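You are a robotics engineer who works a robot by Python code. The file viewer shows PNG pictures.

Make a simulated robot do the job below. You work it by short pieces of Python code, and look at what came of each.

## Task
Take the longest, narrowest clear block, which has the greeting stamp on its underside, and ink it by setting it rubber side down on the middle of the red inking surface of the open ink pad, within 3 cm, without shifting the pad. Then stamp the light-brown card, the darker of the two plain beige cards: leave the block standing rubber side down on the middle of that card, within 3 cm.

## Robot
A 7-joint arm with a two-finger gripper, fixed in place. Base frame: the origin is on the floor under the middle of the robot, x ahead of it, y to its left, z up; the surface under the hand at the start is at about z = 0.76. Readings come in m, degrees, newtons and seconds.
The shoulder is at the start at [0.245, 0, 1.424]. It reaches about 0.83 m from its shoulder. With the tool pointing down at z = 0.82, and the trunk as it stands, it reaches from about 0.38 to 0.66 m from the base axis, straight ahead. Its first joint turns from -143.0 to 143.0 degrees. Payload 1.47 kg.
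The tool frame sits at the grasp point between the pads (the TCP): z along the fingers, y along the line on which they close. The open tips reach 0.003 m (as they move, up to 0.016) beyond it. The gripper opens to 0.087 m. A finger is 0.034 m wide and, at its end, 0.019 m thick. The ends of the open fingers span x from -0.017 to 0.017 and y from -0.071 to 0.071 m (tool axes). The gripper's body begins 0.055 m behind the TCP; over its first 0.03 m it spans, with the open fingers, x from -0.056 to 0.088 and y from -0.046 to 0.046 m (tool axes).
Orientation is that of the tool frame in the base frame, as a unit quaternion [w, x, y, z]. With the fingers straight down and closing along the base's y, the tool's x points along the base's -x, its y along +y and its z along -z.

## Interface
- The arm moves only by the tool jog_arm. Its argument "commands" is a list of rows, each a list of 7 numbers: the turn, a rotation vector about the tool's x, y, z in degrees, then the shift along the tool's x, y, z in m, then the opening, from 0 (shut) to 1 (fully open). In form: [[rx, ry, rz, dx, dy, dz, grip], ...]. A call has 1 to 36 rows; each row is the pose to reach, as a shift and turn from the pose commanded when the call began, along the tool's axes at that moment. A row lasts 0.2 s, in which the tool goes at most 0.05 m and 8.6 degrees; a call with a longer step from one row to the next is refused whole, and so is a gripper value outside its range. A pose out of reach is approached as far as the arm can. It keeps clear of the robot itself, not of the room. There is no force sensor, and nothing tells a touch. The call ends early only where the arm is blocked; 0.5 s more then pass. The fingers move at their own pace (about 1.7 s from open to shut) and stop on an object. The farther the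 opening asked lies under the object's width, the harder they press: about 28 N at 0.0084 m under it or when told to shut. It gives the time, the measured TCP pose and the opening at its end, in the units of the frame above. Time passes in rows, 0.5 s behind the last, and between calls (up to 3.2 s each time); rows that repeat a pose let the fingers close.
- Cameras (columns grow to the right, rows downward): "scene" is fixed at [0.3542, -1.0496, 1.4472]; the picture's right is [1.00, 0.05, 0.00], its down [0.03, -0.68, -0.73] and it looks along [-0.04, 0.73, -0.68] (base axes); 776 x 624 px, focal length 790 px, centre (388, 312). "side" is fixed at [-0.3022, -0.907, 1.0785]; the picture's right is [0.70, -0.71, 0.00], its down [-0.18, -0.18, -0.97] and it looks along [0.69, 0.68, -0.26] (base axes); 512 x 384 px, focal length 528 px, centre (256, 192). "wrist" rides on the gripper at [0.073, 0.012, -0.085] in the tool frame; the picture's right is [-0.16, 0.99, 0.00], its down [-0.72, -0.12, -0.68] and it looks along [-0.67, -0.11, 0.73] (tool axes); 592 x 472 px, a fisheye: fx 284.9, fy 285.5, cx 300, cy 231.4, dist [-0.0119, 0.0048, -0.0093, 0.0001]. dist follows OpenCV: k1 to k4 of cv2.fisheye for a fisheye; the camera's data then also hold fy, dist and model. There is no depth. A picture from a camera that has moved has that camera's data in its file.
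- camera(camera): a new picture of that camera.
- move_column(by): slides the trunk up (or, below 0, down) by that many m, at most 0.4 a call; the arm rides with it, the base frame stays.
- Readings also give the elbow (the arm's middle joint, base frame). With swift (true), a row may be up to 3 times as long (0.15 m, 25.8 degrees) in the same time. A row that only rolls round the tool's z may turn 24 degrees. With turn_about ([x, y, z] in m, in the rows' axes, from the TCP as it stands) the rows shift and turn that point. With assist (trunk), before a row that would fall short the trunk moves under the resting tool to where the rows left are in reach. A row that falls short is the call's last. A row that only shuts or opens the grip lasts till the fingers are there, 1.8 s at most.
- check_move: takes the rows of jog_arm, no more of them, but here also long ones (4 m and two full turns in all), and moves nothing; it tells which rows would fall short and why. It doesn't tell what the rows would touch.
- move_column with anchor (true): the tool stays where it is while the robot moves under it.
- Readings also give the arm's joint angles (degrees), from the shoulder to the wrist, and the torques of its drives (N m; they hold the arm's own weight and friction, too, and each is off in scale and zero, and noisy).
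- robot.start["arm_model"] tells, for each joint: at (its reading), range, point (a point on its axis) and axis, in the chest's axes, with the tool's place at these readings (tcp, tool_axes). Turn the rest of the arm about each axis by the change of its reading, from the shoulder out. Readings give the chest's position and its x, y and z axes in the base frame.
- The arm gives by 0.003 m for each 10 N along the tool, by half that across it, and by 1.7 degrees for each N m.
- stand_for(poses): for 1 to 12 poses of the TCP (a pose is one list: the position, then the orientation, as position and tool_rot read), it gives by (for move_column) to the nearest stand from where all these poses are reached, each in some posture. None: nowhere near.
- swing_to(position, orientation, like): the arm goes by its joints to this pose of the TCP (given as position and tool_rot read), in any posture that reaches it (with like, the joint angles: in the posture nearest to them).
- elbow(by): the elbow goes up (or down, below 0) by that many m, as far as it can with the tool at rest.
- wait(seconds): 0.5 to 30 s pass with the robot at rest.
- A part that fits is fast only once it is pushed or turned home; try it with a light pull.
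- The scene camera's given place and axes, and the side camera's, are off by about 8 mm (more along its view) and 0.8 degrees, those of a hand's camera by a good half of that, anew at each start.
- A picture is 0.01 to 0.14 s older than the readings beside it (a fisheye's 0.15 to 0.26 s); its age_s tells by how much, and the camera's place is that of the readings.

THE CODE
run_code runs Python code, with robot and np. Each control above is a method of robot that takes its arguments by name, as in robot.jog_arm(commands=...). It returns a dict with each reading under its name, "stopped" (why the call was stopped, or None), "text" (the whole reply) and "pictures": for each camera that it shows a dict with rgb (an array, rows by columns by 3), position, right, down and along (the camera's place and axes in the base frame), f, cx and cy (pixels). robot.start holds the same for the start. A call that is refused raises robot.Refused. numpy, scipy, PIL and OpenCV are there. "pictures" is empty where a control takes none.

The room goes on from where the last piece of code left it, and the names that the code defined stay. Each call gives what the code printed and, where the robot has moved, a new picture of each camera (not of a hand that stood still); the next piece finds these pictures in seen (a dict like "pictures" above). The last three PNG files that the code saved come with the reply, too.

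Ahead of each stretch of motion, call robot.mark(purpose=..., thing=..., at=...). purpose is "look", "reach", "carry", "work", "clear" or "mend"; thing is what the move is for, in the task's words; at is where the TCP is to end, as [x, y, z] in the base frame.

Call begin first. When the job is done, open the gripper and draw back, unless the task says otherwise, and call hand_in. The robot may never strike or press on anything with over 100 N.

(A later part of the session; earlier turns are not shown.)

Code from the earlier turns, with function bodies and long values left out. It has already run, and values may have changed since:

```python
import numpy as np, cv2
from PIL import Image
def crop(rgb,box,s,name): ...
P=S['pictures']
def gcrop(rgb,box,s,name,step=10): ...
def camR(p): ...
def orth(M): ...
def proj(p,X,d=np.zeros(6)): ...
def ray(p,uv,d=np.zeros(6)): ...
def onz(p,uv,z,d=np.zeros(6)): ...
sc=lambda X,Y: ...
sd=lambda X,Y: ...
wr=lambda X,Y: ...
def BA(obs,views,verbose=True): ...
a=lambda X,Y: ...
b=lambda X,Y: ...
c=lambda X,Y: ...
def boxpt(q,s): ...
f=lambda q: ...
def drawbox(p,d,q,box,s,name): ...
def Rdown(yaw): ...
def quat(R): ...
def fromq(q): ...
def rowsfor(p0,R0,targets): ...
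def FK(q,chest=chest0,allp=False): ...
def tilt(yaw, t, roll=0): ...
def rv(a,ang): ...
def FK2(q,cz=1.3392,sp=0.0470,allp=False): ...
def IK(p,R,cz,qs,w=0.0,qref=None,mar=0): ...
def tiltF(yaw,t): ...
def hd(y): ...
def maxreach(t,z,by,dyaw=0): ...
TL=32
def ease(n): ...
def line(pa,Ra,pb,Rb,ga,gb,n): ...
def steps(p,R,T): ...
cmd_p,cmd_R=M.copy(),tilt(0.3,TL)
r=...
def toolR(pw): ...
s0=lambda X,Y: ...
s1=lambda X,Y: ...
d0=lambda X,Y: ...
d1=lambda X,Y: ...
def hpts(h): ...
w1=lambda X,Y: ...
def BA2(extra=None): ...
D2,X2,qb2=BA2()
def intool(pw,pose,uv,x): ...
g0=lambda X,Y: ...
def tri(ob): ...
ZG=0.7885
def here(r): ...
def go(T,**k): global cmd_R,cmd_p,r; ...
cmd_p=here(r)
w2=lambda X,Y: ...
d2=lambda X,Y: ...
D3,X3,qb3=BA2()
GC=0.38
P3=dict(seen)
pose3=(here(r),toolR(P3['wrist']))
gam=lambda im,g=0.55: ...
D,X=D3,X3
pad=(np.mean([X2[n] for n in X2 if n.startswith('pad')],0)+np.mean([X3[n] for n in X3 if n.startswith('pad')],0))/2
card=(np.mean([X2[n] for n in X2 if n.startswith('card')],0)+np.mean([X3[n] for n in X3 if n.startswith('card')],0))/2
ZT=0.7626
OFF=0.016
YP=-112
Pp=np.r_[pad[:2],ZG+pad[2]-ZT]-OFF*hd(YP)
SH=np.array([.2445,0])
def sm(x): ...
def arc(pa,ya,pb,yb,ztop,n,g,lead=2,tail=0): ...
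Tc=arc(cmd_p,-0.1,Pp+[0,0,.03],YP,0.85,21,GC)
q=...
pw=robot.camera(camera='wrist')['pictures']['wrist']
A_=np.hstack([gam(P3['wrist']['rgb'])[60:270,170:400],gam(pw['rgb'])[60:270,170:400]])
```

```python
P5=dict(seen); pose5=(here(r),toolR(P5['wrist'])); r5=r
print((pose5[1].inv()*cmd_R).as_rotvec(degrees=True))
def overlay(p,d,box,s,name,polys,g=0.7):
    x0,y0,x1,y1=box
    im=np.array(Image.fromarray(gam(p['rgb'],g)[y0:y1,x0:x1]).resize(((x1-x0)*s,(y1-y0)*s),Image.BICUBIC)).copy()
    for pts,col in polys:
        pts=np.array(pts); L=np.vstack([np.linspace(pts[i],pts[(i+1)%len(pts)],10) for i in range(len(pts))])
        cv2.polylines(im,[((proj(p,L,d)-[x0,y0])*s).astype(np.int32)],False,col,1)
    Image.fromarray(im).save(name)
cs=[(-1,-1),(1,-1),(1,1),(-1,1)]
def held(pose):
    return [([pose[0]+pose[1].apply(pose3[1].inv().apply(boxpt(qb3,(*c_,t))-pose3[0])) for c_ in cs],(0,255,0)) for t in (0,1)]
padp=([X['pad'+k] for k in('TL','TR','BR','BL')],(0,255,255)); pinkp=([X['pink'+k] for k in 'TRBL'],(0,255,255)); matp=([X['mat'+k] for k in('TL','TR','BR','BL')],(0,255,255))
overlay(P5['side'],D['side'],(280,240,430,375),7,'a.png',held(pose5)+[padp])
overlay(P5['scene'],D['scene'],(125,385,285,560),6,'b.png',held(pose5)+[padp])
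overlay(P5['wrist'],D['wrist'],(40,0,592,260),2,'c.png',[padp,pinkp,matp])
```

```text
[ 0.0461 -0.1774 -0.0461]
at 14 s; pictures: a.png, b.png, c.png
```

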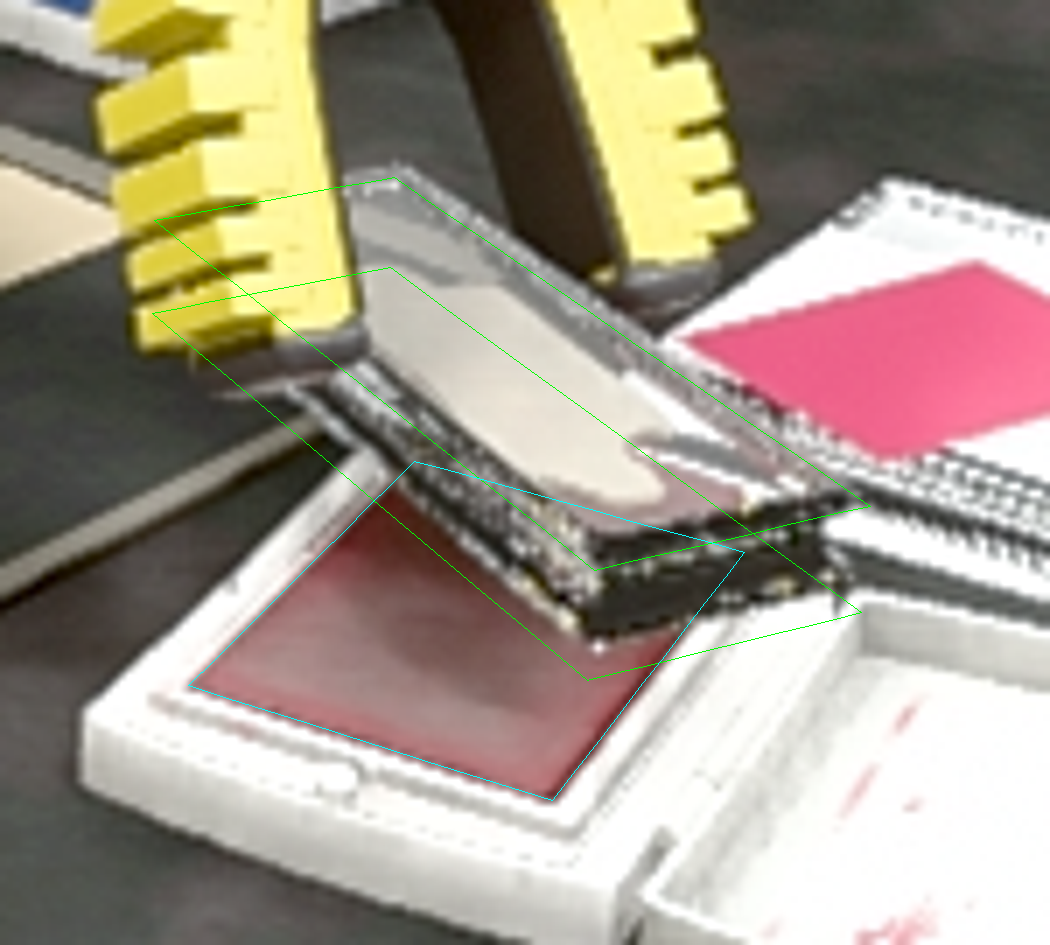

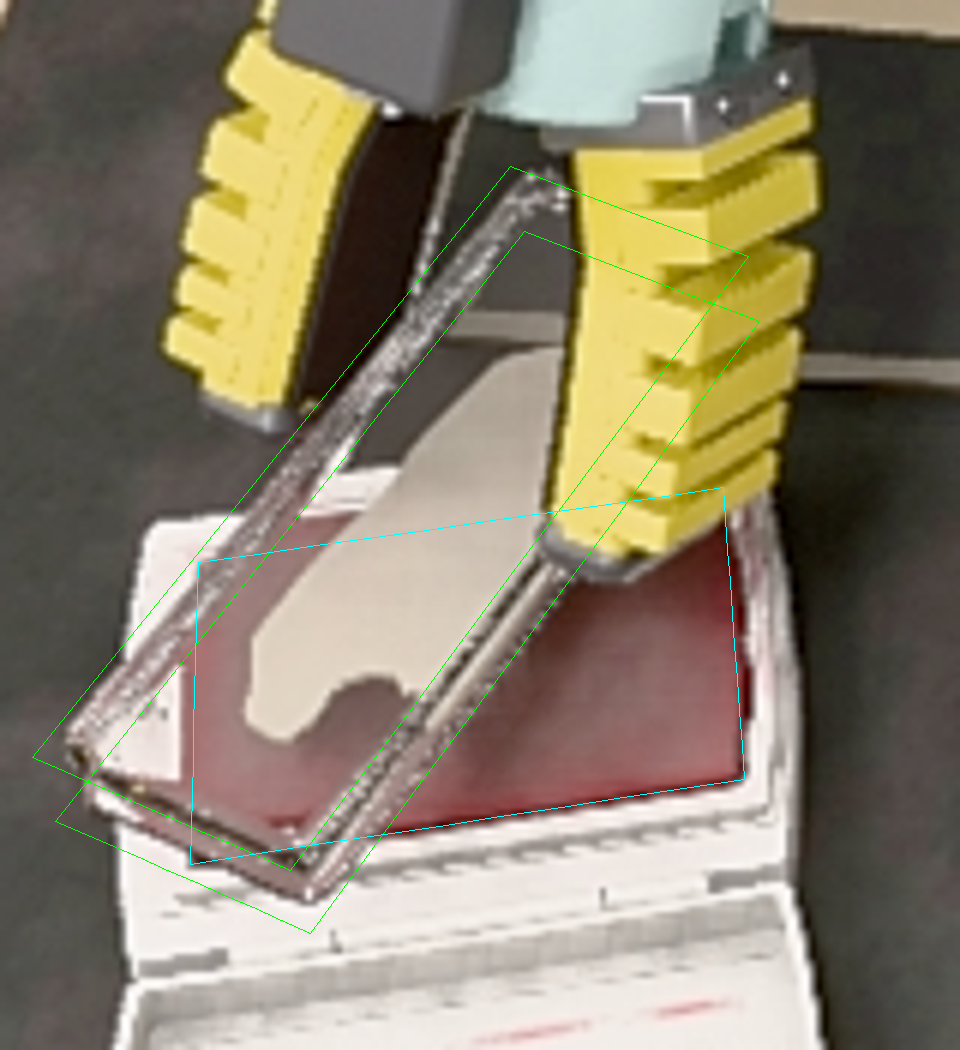

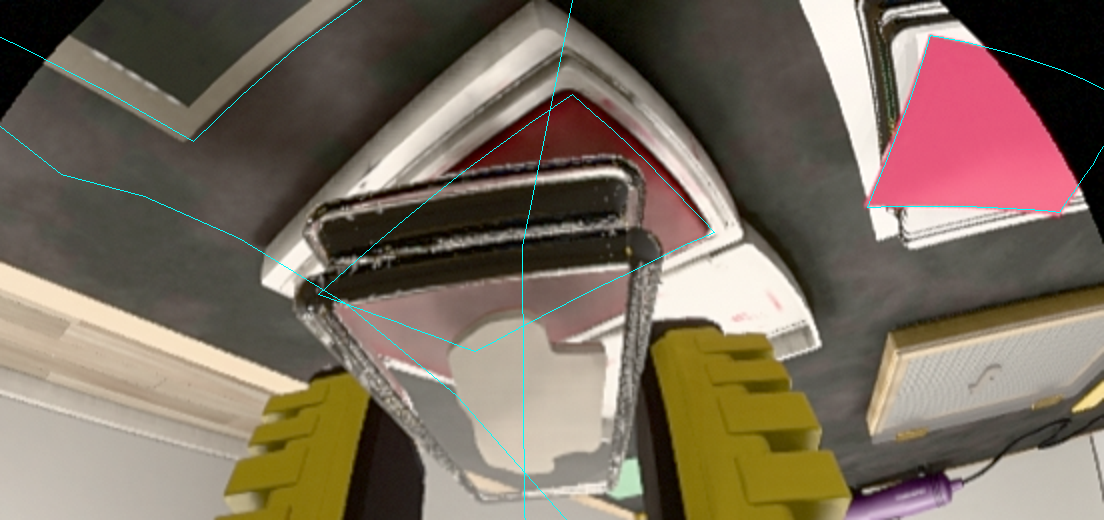

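```python
robot.mark(purpose="work",thing="ink the block on the red inking surface",at=(Pp-[0,0,.002]).tolist())
tgt=Pp-[0,0,.002]; print(tgt)
T=[(cmd_p+(tgt-cmd_p)*s,cmd_R,GC) for s in (.2,.5,.75,.9,.97,1)]
go(T)
```

```text
[ 0.1636 -0.5906  0.8029]
time_s: 15.7
position: [0.1635, -0.5905, 0.8063]
tool_rot: [0.154, 0.797, 0.537, -0.23]
grip_width: 0.0442
joint angles: [68.3, 28.7, 17.6, 0.4, -3.3, -18.9, 10.2]
joint torques: [-0.7, 4.16, -1.55, -4.13, 0.35, -0.4, 0.04]
elbow: [0.2448, -0.331, 1.0099]
joints allow a turn about the tool's z of: [160.0, -190.0]
trunk travel left (down, up): [-0.464, 0.776]
chest position: [-0.0006, -0.0006, 1.0912]
chest axes: [[1.0, 0.0, 0.0], [0.0, 1.0, -0.0001], [0.0, 0.0001, 1.0]]
at 16 s; pictures: scene, wrist, side
```

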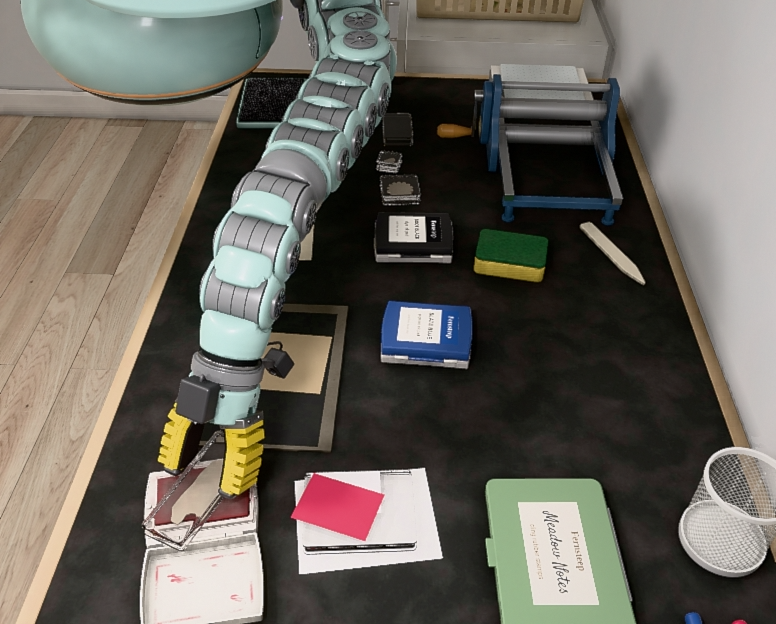

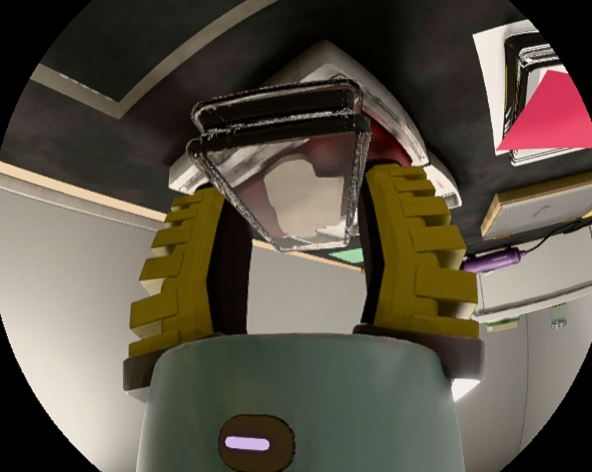

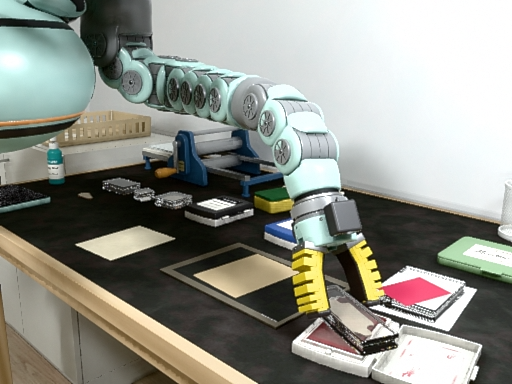

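```python
P6=dict(seen); r6=r
up=cmd_p.copy(); up[2]=0.8062
go([(up,cmd_R,GC),(up,cmd_R,0.66)]+[(up,cmd_R,0.66)]*4)
```

```text
time_s: 17.4
position: [0.1634, -0.5916, 0.8062]
tool_rot: [0.155, 0.797, 0.537, -0.23]
grip_width: 0.0583
joint angles: [68.7, 28.7, 17.2, 0.5, -3.5, -18.9, 10.6]
joint torques: [0.27, 12.87, -0.09, 4.13, -0.04, 0.58, -0.03]
elbow: [0.2456, -0.3329, 1.0077]
joints allow a turn about the tool's z of: [160.0, -190.0]
trunk travel left (down, up): [-0.464, 0.776]
chest position: [-0.0006, -0.0005, 1.091]
chest axes: [[1.0, 0.0, 0.0], [0.0, 1.0, 0.0], [0.0, 0.0, 1.0]]
at 17 s; pictures: scene, wrist, side
```

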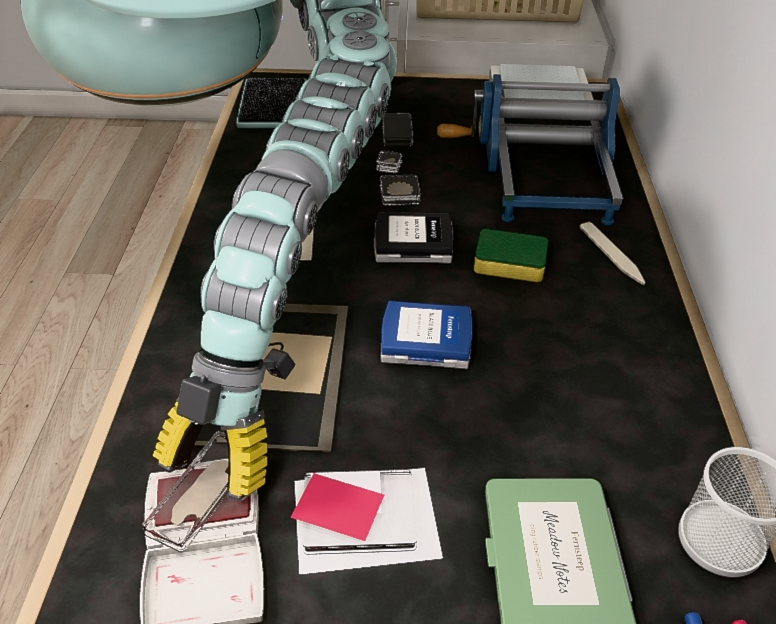

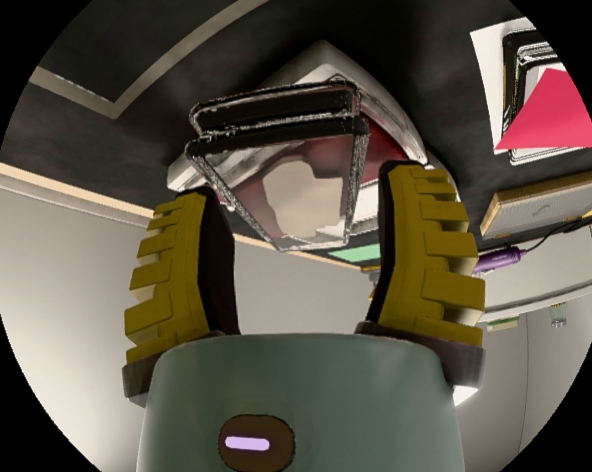

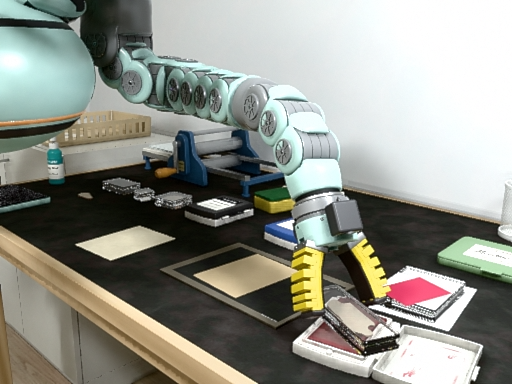

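```python
P7=dict(seen); pose7=(here(r),toolR(P7['wrist']))
def shift(a_,b_,box):
    x0,y0,x1,y1=box; f=lambda im:cv2.cvtColor(im[y0:y1,x0:x1],cv2.COLOR_RGB2GRAY).astype(np.float32)
    w=np.eye(2,3,dtype=np.float32); cv2.findTransformECC(f(a_),f(b_),w,cv2.MOTION_TRANSLATION,(3,100,1e-6)); return w[:,2].round(2)
for nm,Q in (('hover',P5),('press',P6),('free',P7)):
    print(nm,'lid scene',shift(P['scene']['rgb'],Q['scene']['rgb'],(130,565,275,624)),'lid side',shift(P['side']['rgb'],Q['side']['rgb'],(420,335,495,384)),'base side',shift(P['side']['rgb'],Q['side']['rgb'],(285,335,320,370)),'ref',shift(P['scene']['rgb'],Q['scene']['rgb'],(480,470,640,620)))
overlay(P7['side'],D['side'],(280,260,490,384),6,'a.png',[padp])
overlay(P7['scene'],D['scene'],(125,405,285,580),6,'b.png',[padp])
```

```text
hover lid scene [-0.02  0.  ] lid side [0. 0.] base side [-0.02  0.07] ref [0. 0.]
press lid scene [-0.28  0.58] lid side [0.4  0.22] base side [0.25 0.26] ref [ 0.03 -0.  ]
free lid scene [-0.18  1.35] lid side [1.29 0.46] base side [0.92 0.4 ] ref [0.03 0.  ]
at 17 s; pictures: a.png, b.png
```

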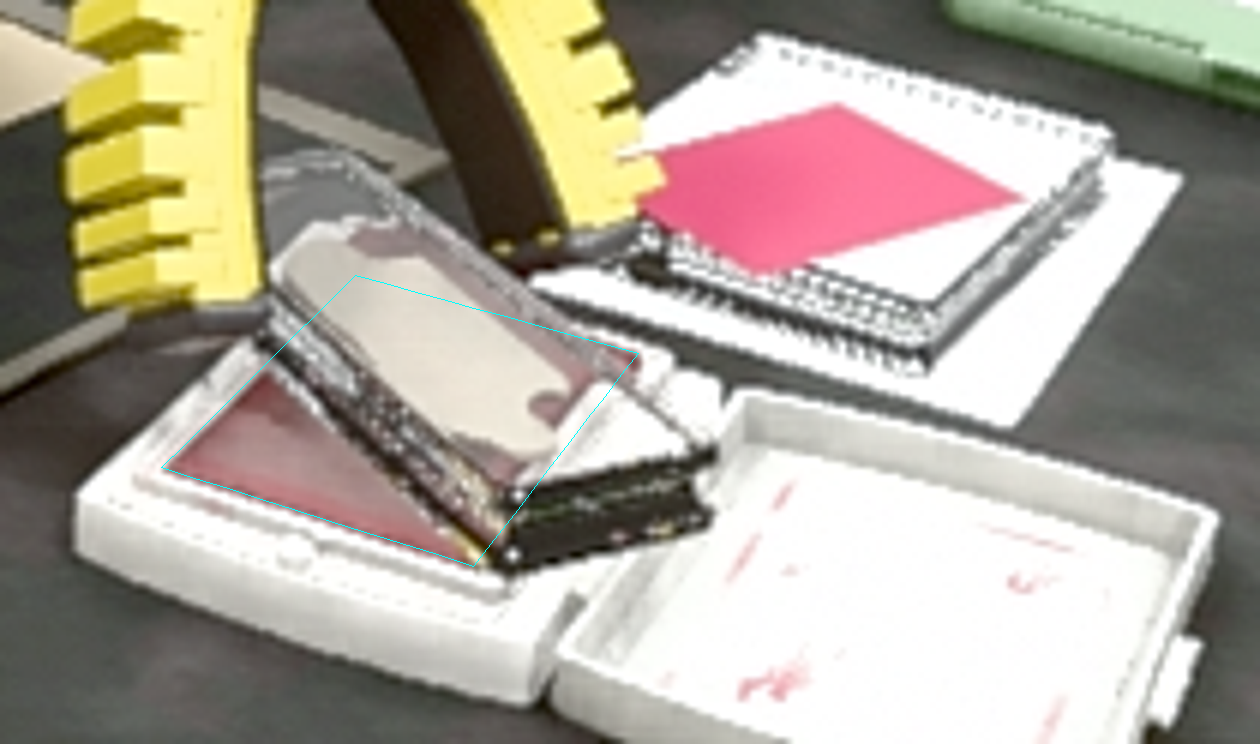

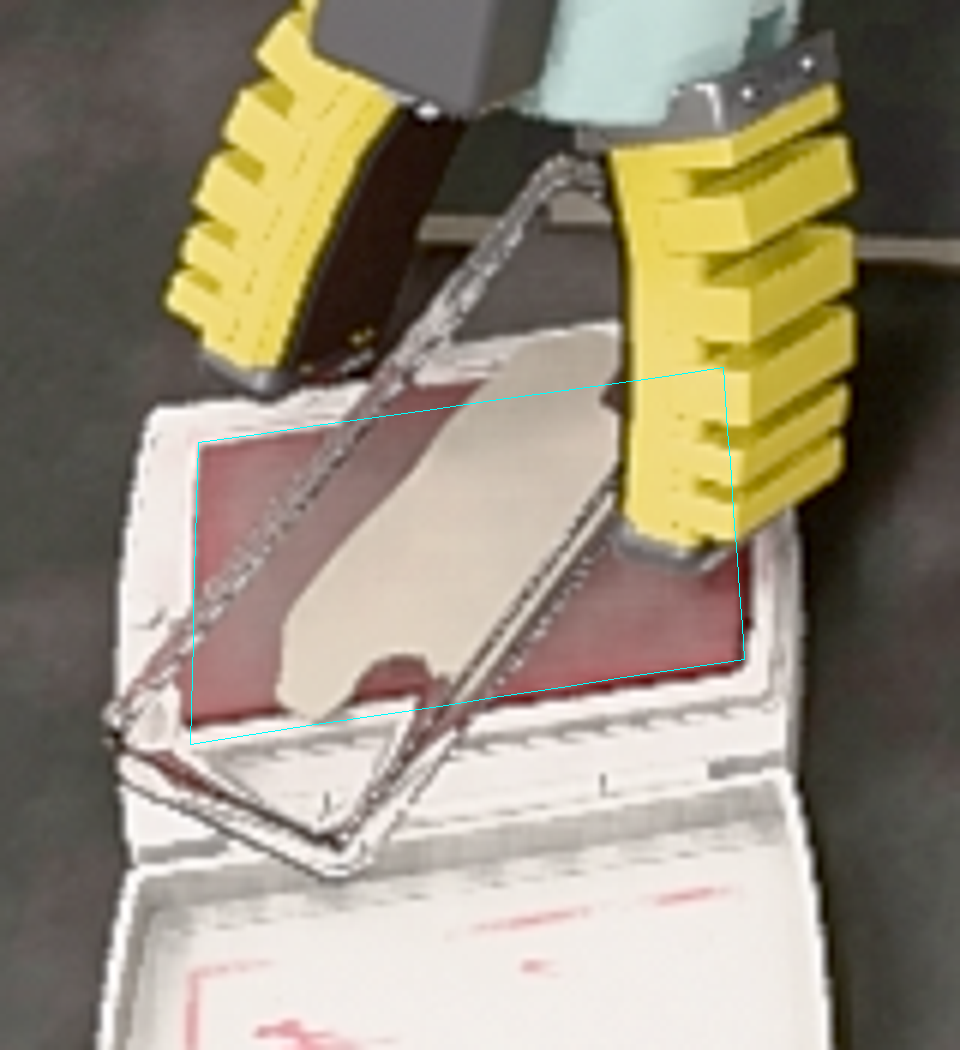

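```python
ZC=0.8062-(0.7805-card[2]); print('card contact TCP z about',ZC, ZG+card[2]-ZT)
def tocard(pa,ya,yb,n,g,h=.025):
    pb=np.r_[card[:2],ZC+h]-OFF*hd(yb); T=[]
    for i in range(1,n+1):
        u=i/n; s=.6*sm(u)+.4*u; p_=pa+(pb-pa)*s; p_[2]=pa[2]+(pb[2]-pa[2])*sm(u**1.4)
        T.append((p_,tilt(ya+(yb-ya)*s,TL),g))
    return T
for yb in (-3,-93):
  for up_ in (0,.06,.10,.14):
    q=np.array(r['joint angles']); E=[];Z=[];Q=[]
    T=tocard(cmd_p+[0,0,max(up_,.05)],YP,yb,12,GC); T.append((T[-1][0]-[0,0,.027],T[-1][1],GC))
    for p_,R_,g in T:
        q,e=IK(p_,R_,1.0911+up_,q,w=0.01); E.append(e); Z.append(FK2(q,1.0911+up_,allp=True)[2][:13,2].min()); Q.append(q)
    print(yb,up_,'err',round(max(E),1),'lowest arm',round(min(Z),3),np.round(q),np.round(np.abs(Q).max(0)))
T=tocard(cmd_p+[0,0,.05],YP,-93,12,GC); T.append((T[-1][0]-[0,0,.027],T[-1][1],GC))
print(robot.check_move(commands=rowsfor(cmd_p,cmd_R,[(cmd_p+[0,0,.04],cmd_R,GC)]+T))['text'])
```

```text
card contact TCP z about 0.7930825884916475 0.7932825884916475
-3 0 err 22.1 lowest arm 0.93 [ 71.  15.  36.  12.  81. -39. -96.] [77. 32. 36. 15. 89. 39. 96.]
-3 0.06 err 6.9 lowest arm 0.989 [  77.   33.   29.   -9.   17.  -26. -136.] [ 77.  37.  36.  10.  20.  27. 136.]
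-3 0.1 err 3.2 lowest arm 0.99 [  83.   30.   23.   -9.   26.  -25. -137.] [ 83.  37.  36.  11.  26.  25. 137.]
-3 0.14 err 0.2 lowest arm 0.989 [  90.   26.   16.   -7.   34.  -25. -136.] [ 90.  37.  36.  11.  34.  25. 137.]
-93 0 err 0.0 lowest arm 0.902 [ 97.   7.  36.  34.  70. -31.  40.] [99. 31. 36. 35. 76. 33. 42.]
-93 0.06 err 0.0 lowest arm 0.944 [ 89.   2.  35.  31.  58. -27.  37.] [93. 29. 36. 33. 64. 29. 38.]
-93 0.1 err 0.0 lowest arm 0.97 [ 81.   0.  34.  29.  52. -24.  36.] [86. 29. 36. 30. 58. 28. 37.]
-93 0.14 err 0.0 lowest arm 0.976 [ 71.  -1.  33.  25.  48. -21.  36.] [76. 29. 36. 27. 55. 27. 38.]
every row is in reach
at 17 s; pictures: scene, wrist, side
```

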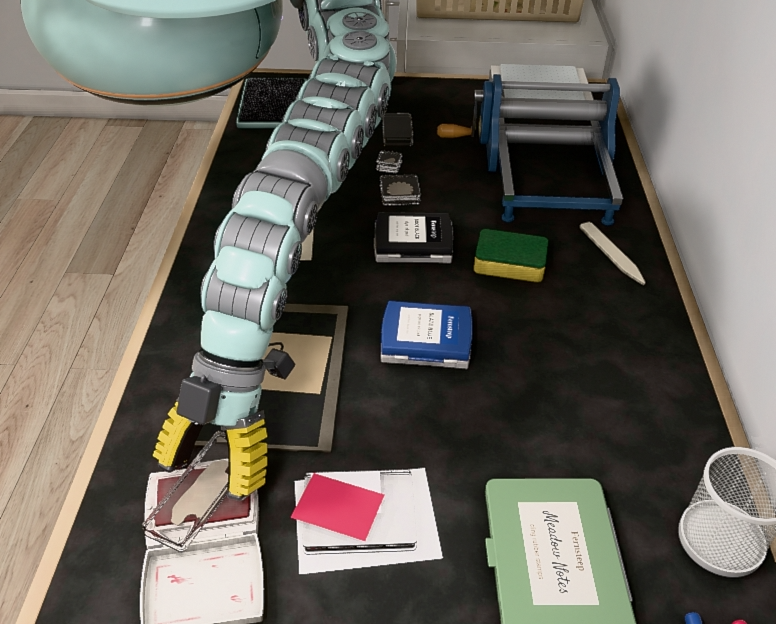

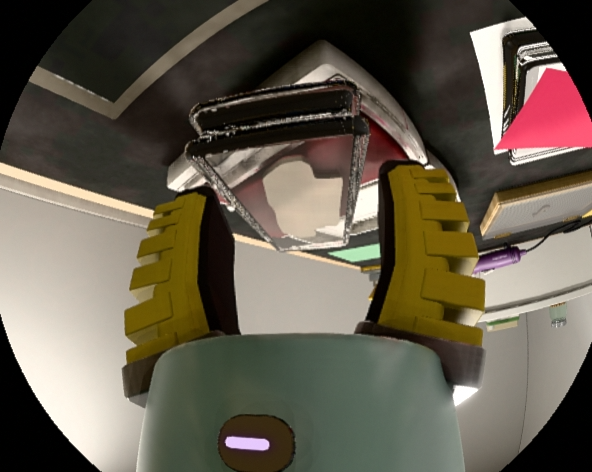

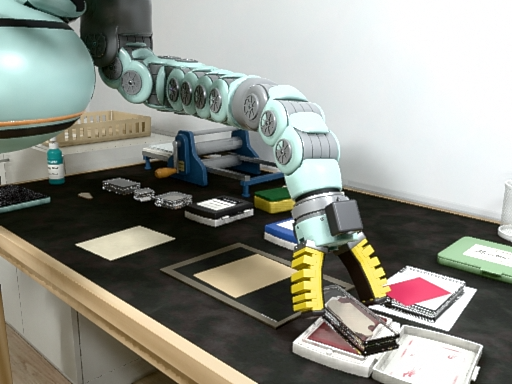

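```python
YC=-93.2
Pc=np.r_[card[:2],ZC]-OFF*hd(YC)
robot.mark(purpose="carry",thing="inked block to the middle of the light-brown card",at=Pc.tolist())
pa=cmd_p.copy(); pb=Pc+[0,0,.022]; n=14; T=[]
for i in range(1,n+1):
    u=np.clip((i-2)/(n-2),0,1); s=.7*sm(u)+.3*u; p_=pa+(pb-pa)*s
    p_[2]=pa[2]+0.035*sm(i/4.5)+(pb[2]-pa[2]-0.035)*sm((i-8)/6)
    T.append((p_,tilt(YP+(YC-YP)*s,TL),GC))
print(steps(cmd_p,cmd_R,T))
chk=robot.check_move(commands=rowsfor(cmd_p,cmd_R,T+[(Pc-[0,0,.003],T[-1][1],GC),(Pc+[0,0,.08],T[-1][1],GC)]))['text']; print(chk)
if chk.startswith('every'):
    go([(cmd_p,cmd_R,GC)])
    if 0.040<r['grip_width']<0.047: go(T)
```

```text
[0.0236 2.0998]
every row is in reach
time_s: 18.4
position: [0.1648, -0.591, 0.8063]
tool_rot: [0.155, 0.797, 0.537, -0.23]
grip_width: 0.0429
joint angles: [68.5, 28.7, 17.4, 0.5, -3.4, -19.0, 10.5]
joint torques: [-0.25, 10.9, -0.33, 3.05, -0.05, 0.82, -0.01]
elbow: [0.2456, -0.3329, 1.0077]
joints allow a turn about the tool's z of: [160.0, -190.0]
trunk travel left (down, up): [-0.464, 0.776]
chest position: [-0.0005, -0.0003, 1.0911]
chest axes: [[1.0, 0.0, 0.0001], [0.0, 1.0, 0.0002], [-0.0001, -0.0002, 1.0]]
time_s: 21.9
position: [0.2021, -0.3825, 0.8125]
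tool_rot: [0.188, 0.7, 0.66, -0.199]
grip_width: 0.0432
joint angles: [101.5, 8.2, 28.8, 35.2, 66.2, -35.6, 38.2]
joint torques: [0.02, 10.85, -0.16, 1.01, -0.71, 1.0, 0.0]
elbow: [0.1125, -0.1594, 0.924]
joints allow a turn about the tool's z of: [140.0, -20.0]
trunk travel left (down, up): [-0.464, 0.776]
chest position: [-0.0, -0.0009, 1.0899]
chest axes: [[1.0, 0.0, -0.0001], [0.0, 1.0, 0.0001], [0.0001, -0.0001, 1.0]]
at 22 s; pictures: scene, wrist, side
```

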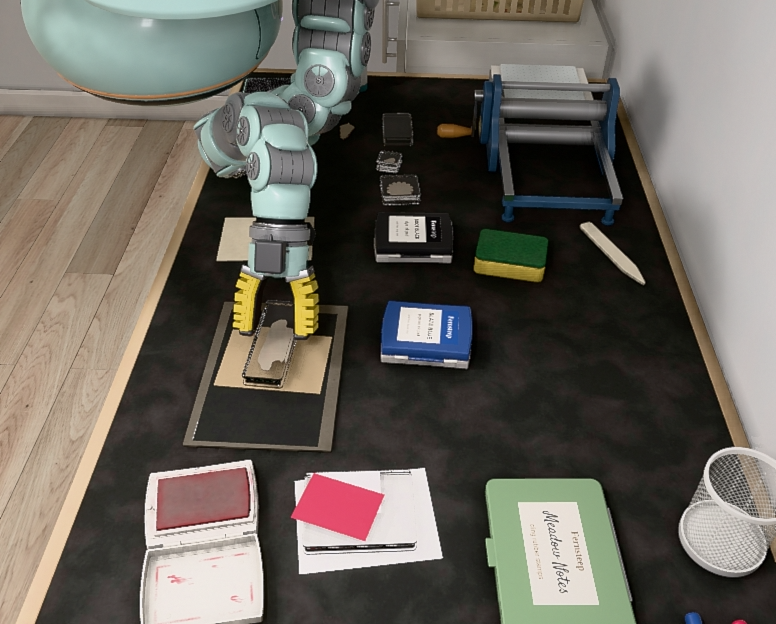

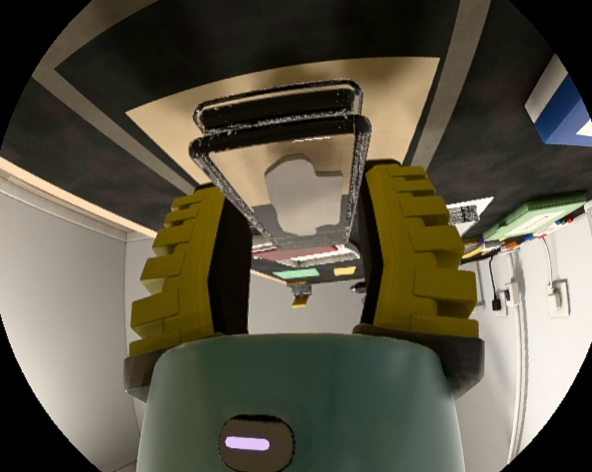

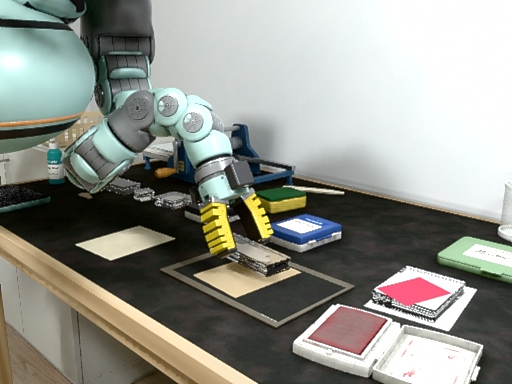

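```python
P8=dict(seen); pose8=(here(r),toolR(P8['wrist'])); print(cmd_p,(pose8[1].inv()*cmd_R).as_rotvec(degrees=True))
cardp=([X['card'+k] for k in('TL','TR','BR','BL')],(0,255,255))
overlay(P8['side'],D['side'],(180,195,320,310),7,'a.png',held(pose8)+[cardp])
overlay(P8['scene'],D['scene'],(200,270,350,410),6,'b.png',held(pose8)+[cardp])
overlay(P8['wrist'],D['wrist'],(100,30,470,280),3,'c.png',[cardp])
print('pad lid shift px',shift(P['scene']['rgb'],P8['scene']['rgb'],(130,450,275,624)))
```

```text
[ 0.2005 -0.3835  0.8151] [ 0.13   -0.263  -0.0247]
pad lid shift px [0.03 1.13]
at 22 s; pictures: a.png, b.png, c.png
```

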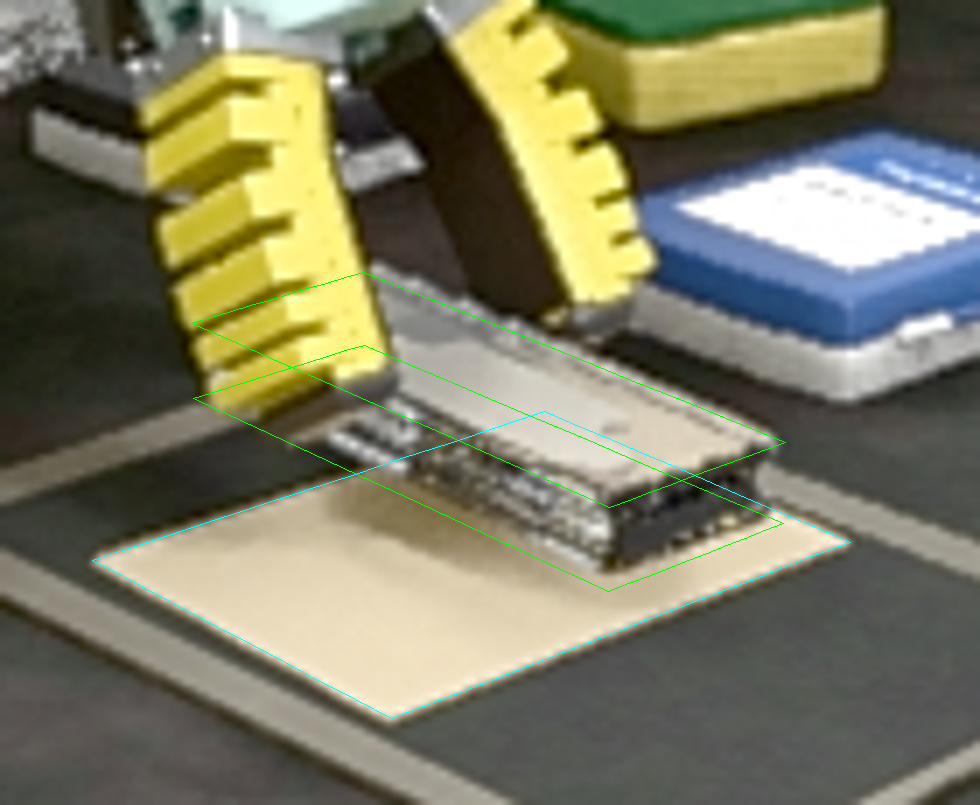

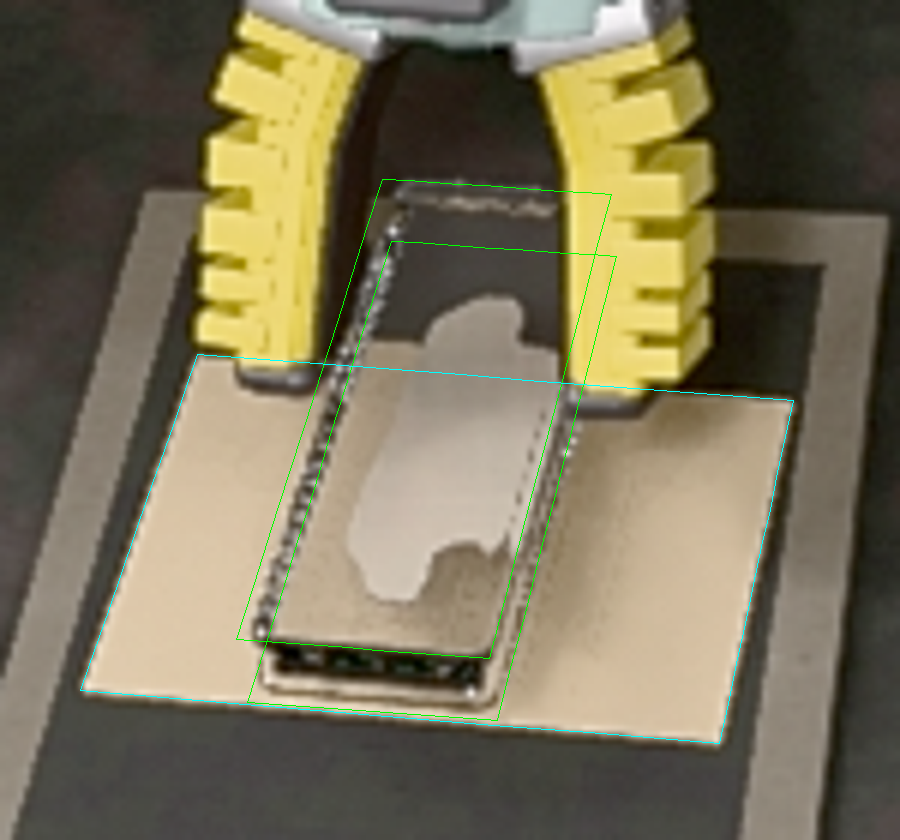

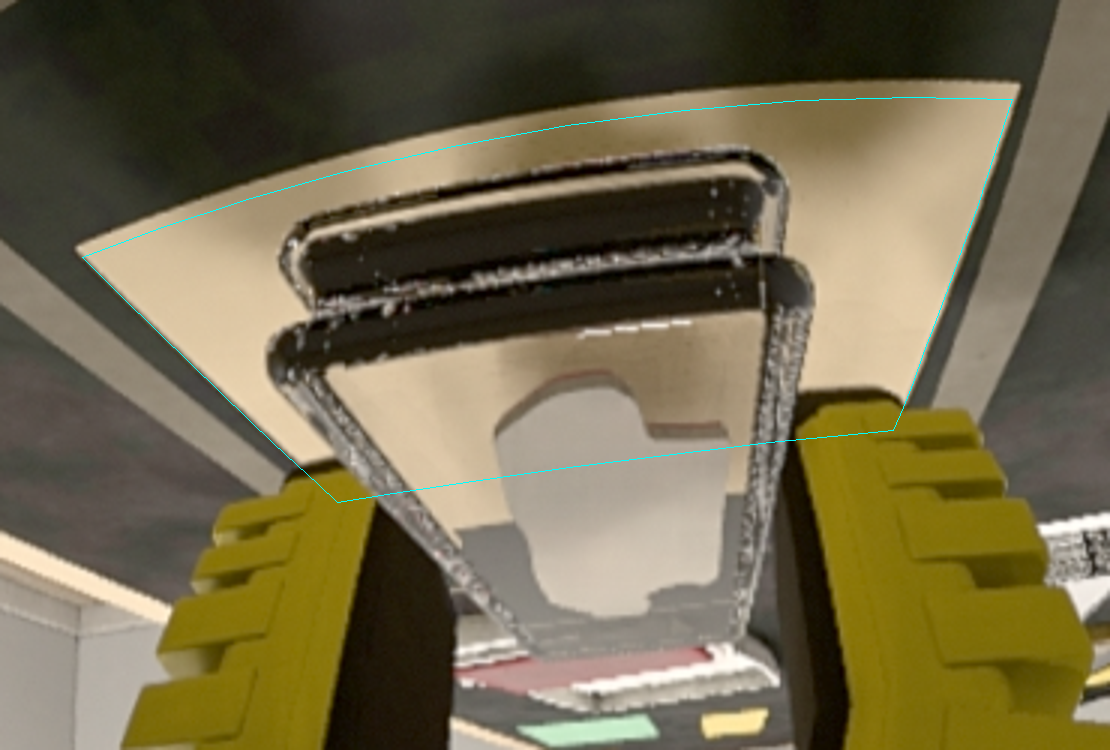

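```python
tgt=cmd_p.copy(); tgt[2]=0.7918
robot.mark(purpose="work",thing="stamp the light-brown card",at=tgt.tolist())
go([(cmd_p+(tgt-cmd_p)*s,cmd_R,GC) for s in (.25,.55,.8,.93,1)])
```

```text
time_s: 23.2
position: [0.2019, -0.384, 0.7944]
tool_rot: [0.19, 0.699, 0.66, -0.2]
grip_width: 0.0437
joint angles: [99.5, 6.7, 30.4, 34.7, 63.9, -33.6, 37.5]
joint torques: [-0.71, 5.78, 0.4, -0.35, -0.65, 0.53, 0.0]
elbow: [0.1143, -0.1516, 0.9134]
joints allow a turn about the tool's z of: [150.0, -210.0]
trunk travel left (down, up): [-0.464, 0.776]
chest position: [0.0002, -0.0008, 1.09]
chest axes: [[1.0, 0.0, 0.0001], [0.0, 1.0, 0.0003], [-0.0001, -0.0003, 1.0]]
at 23 s; pictures: scene, wrist, side
```

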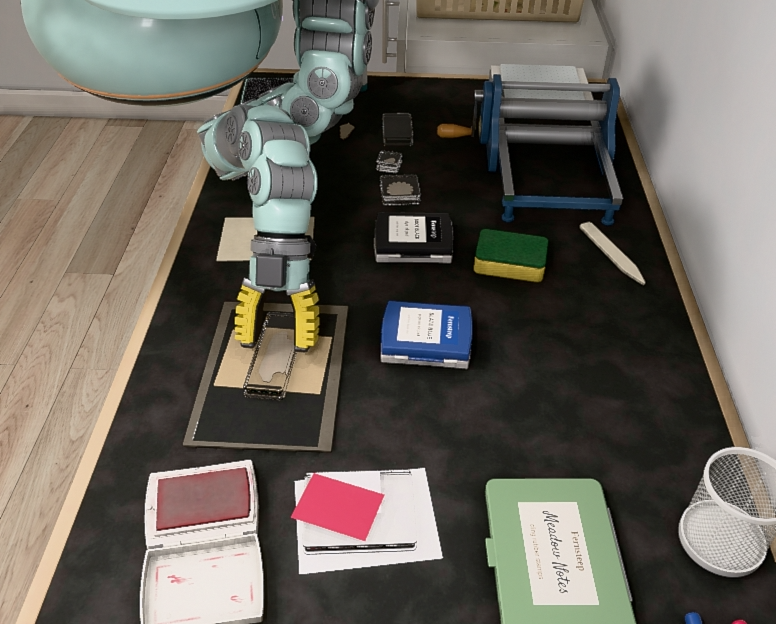

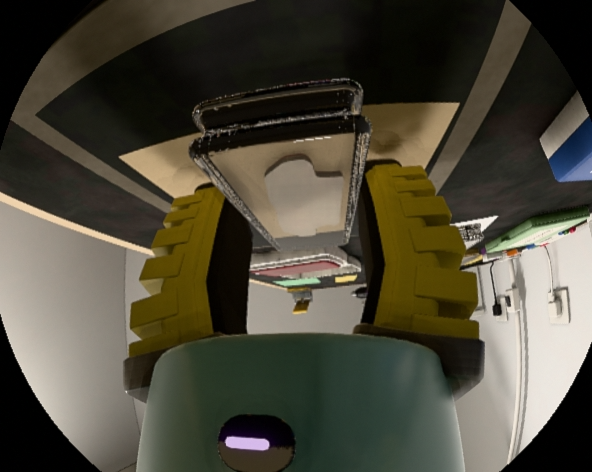

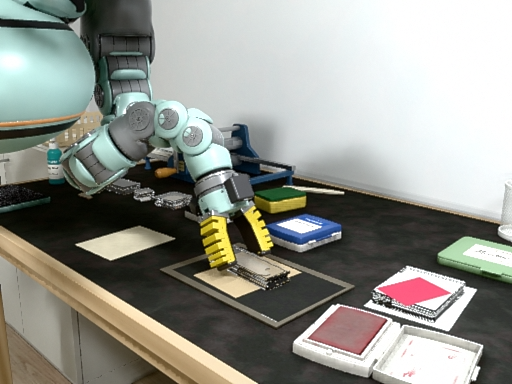

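```python
up=cmd_p.copy(); up[2]=0.7945
end=up+[0,0,.09]
T=[(up,cmd_R,GC),(up,cmd_R,0.75)]+[(up+(end-up)*s,cmd_R,1.0) for s in (.08,.27,.52,.76,.93,1)]
chk=robot.check_move(commands=rowsfor(cmd_p,cmd_R,T))['text']; print(chk)
if chk.startswith('every'):
    robot.mark(purpose="clear",thing="clear block standing on the light-brown card",at=end.tolist())
    go(T)
```

```text
every row is in reach
time_s: 25.9
position: [0.2021, -0.3859, 0.8851]
tool_rot: [0.19, 0.699, 0.66, -0.2]
grip_width: 0.0872
joint angles: [103.7, 13.8, 27.4, 35.2, 78.7, -39.7, 42.8]
joint torques: [-0.04, 8.74, 0.23, 0.41, -0.7, 0.42, -0.06]
elbow: [0.1042, -0.184, 0.9743]
joints allow a turn about the tool's z of: [120.0, 0.0]
trunk travel left (down, up): [-0.464, 0.776]
chest position: [-0.0002, -0.0002, 1.0921]
chest axes: [[1.0, 0.0, 0.0], [0.0, 1.0, 0.0], [0.0, 0.0, 1.0]]
at 26 s; pictures: scene, wrist, side
```

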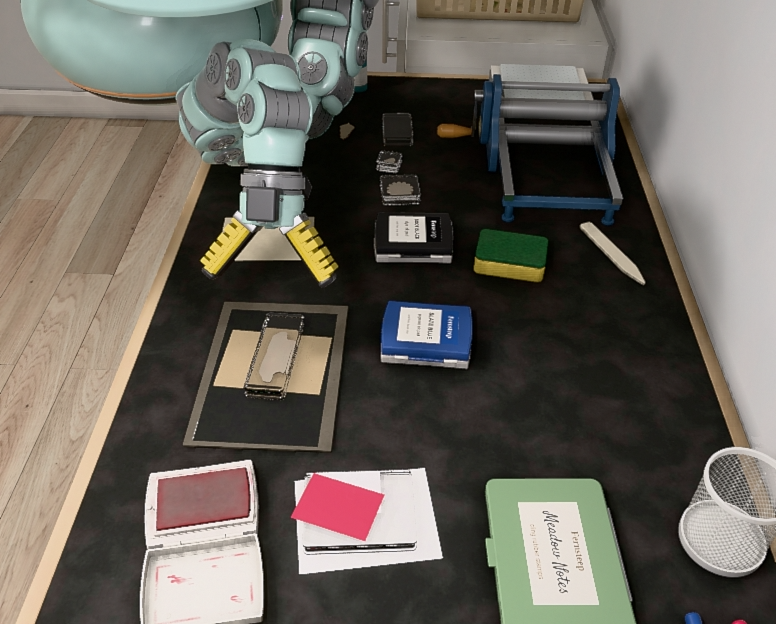

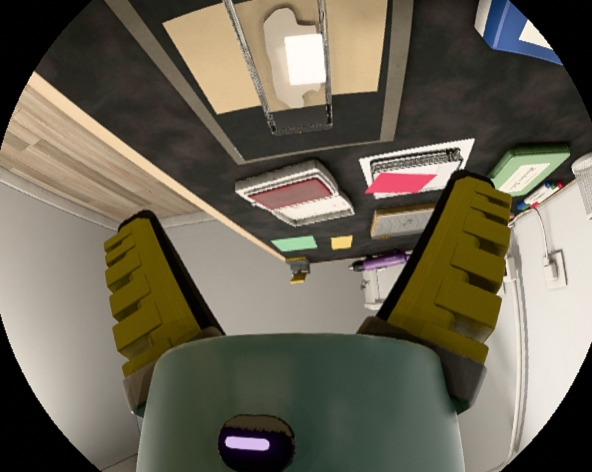

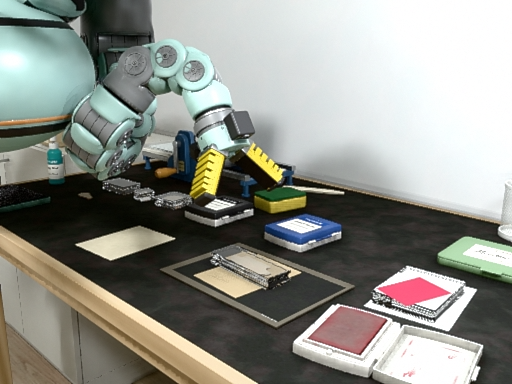

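```python
P9=dict(seen)
ctr=np.mean([X['card'+k] for k in('TL','TR','BR','BL')],0)
qq=np.array([ctr[0],ctr[1],np.radians(YC),.128,.046,ctr[2]+.003,ctr[2]+.019])
bx=[([boxpt(qq,(*c_,t)) for c_ in cs],(0,255,0)) for t in (0,1)]
overlay(P9['scene'],D['scene'],(200,290,350,420),6,'a.png',bx+[cardp])
overlay(P9['side'],D['side'],(180,230,320,310),7,'b.png',bx+[cardp])
Image.fromarray(np.clip(np.abs(P9['scene']['rgb'].astype(int)-P['scene']['rgb'])*2,0,255).astype(np.uint8)).save('c.png')
s_=shift(P['scene']['rgb'],P9['scene']['rgb'],(130,450,275,624)); u=np.array([200,500.])
print('pad moved mm',1000*(onz(P['scene'],u+s_,.78,D['scene'])-onz(P['scene'],u,.78,D['scene'])))
```

```text
pad moved mm [ 0.3093 -1.3263  0.    ]
at 26 s; pictures: a.png, b.png, c.png
```

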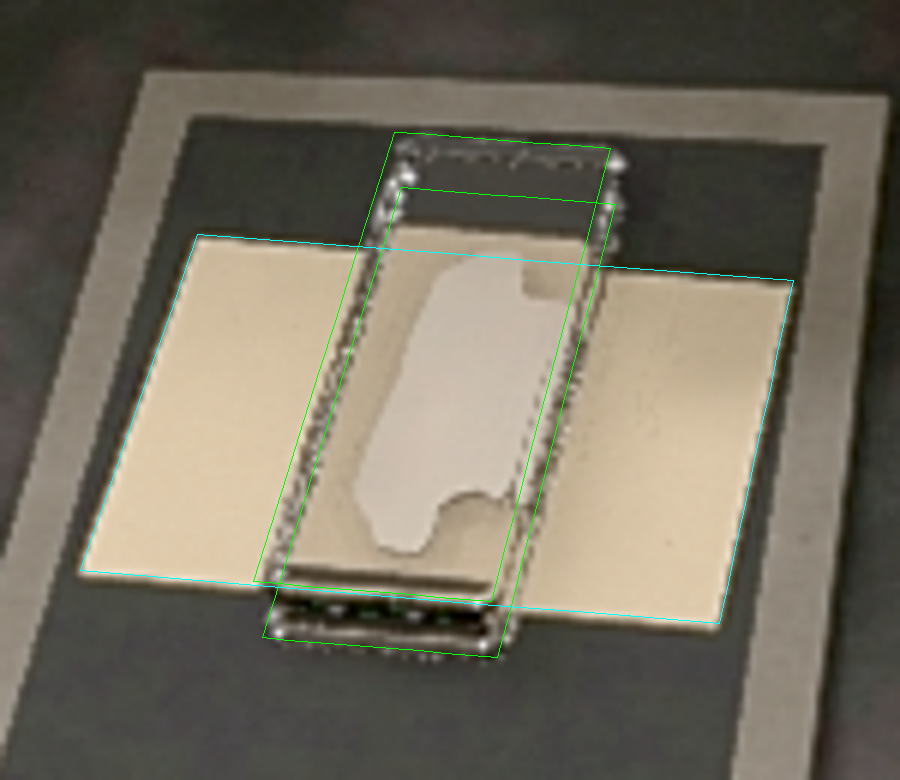

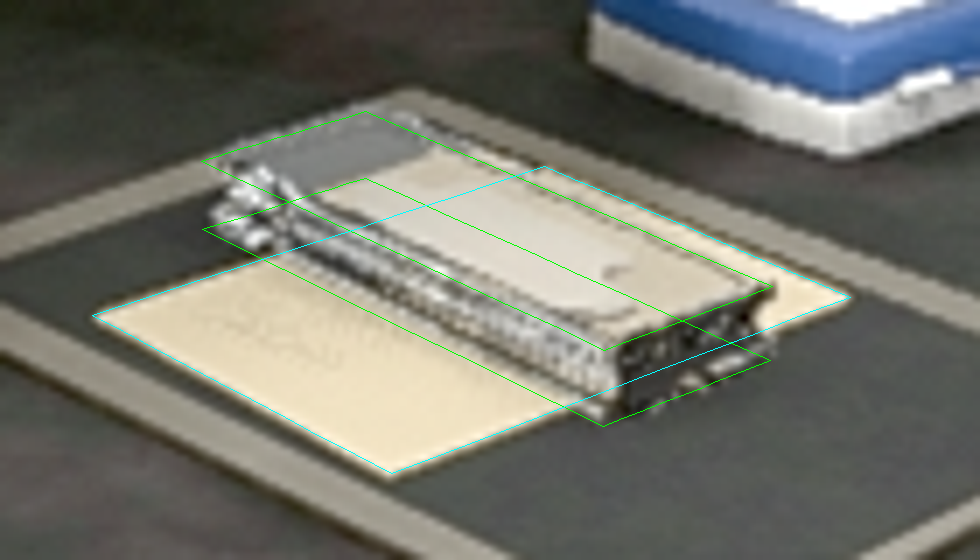

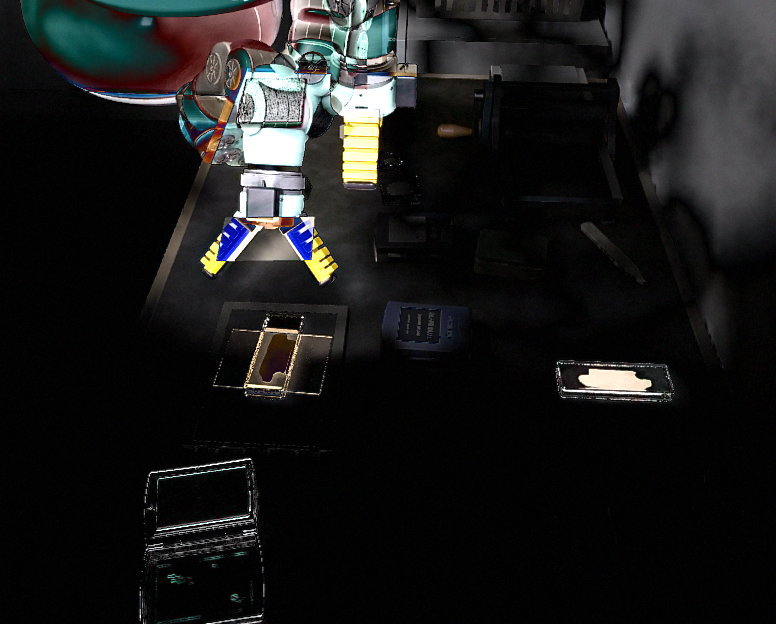

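Request:
hand_in()

```text
Handed in.
```

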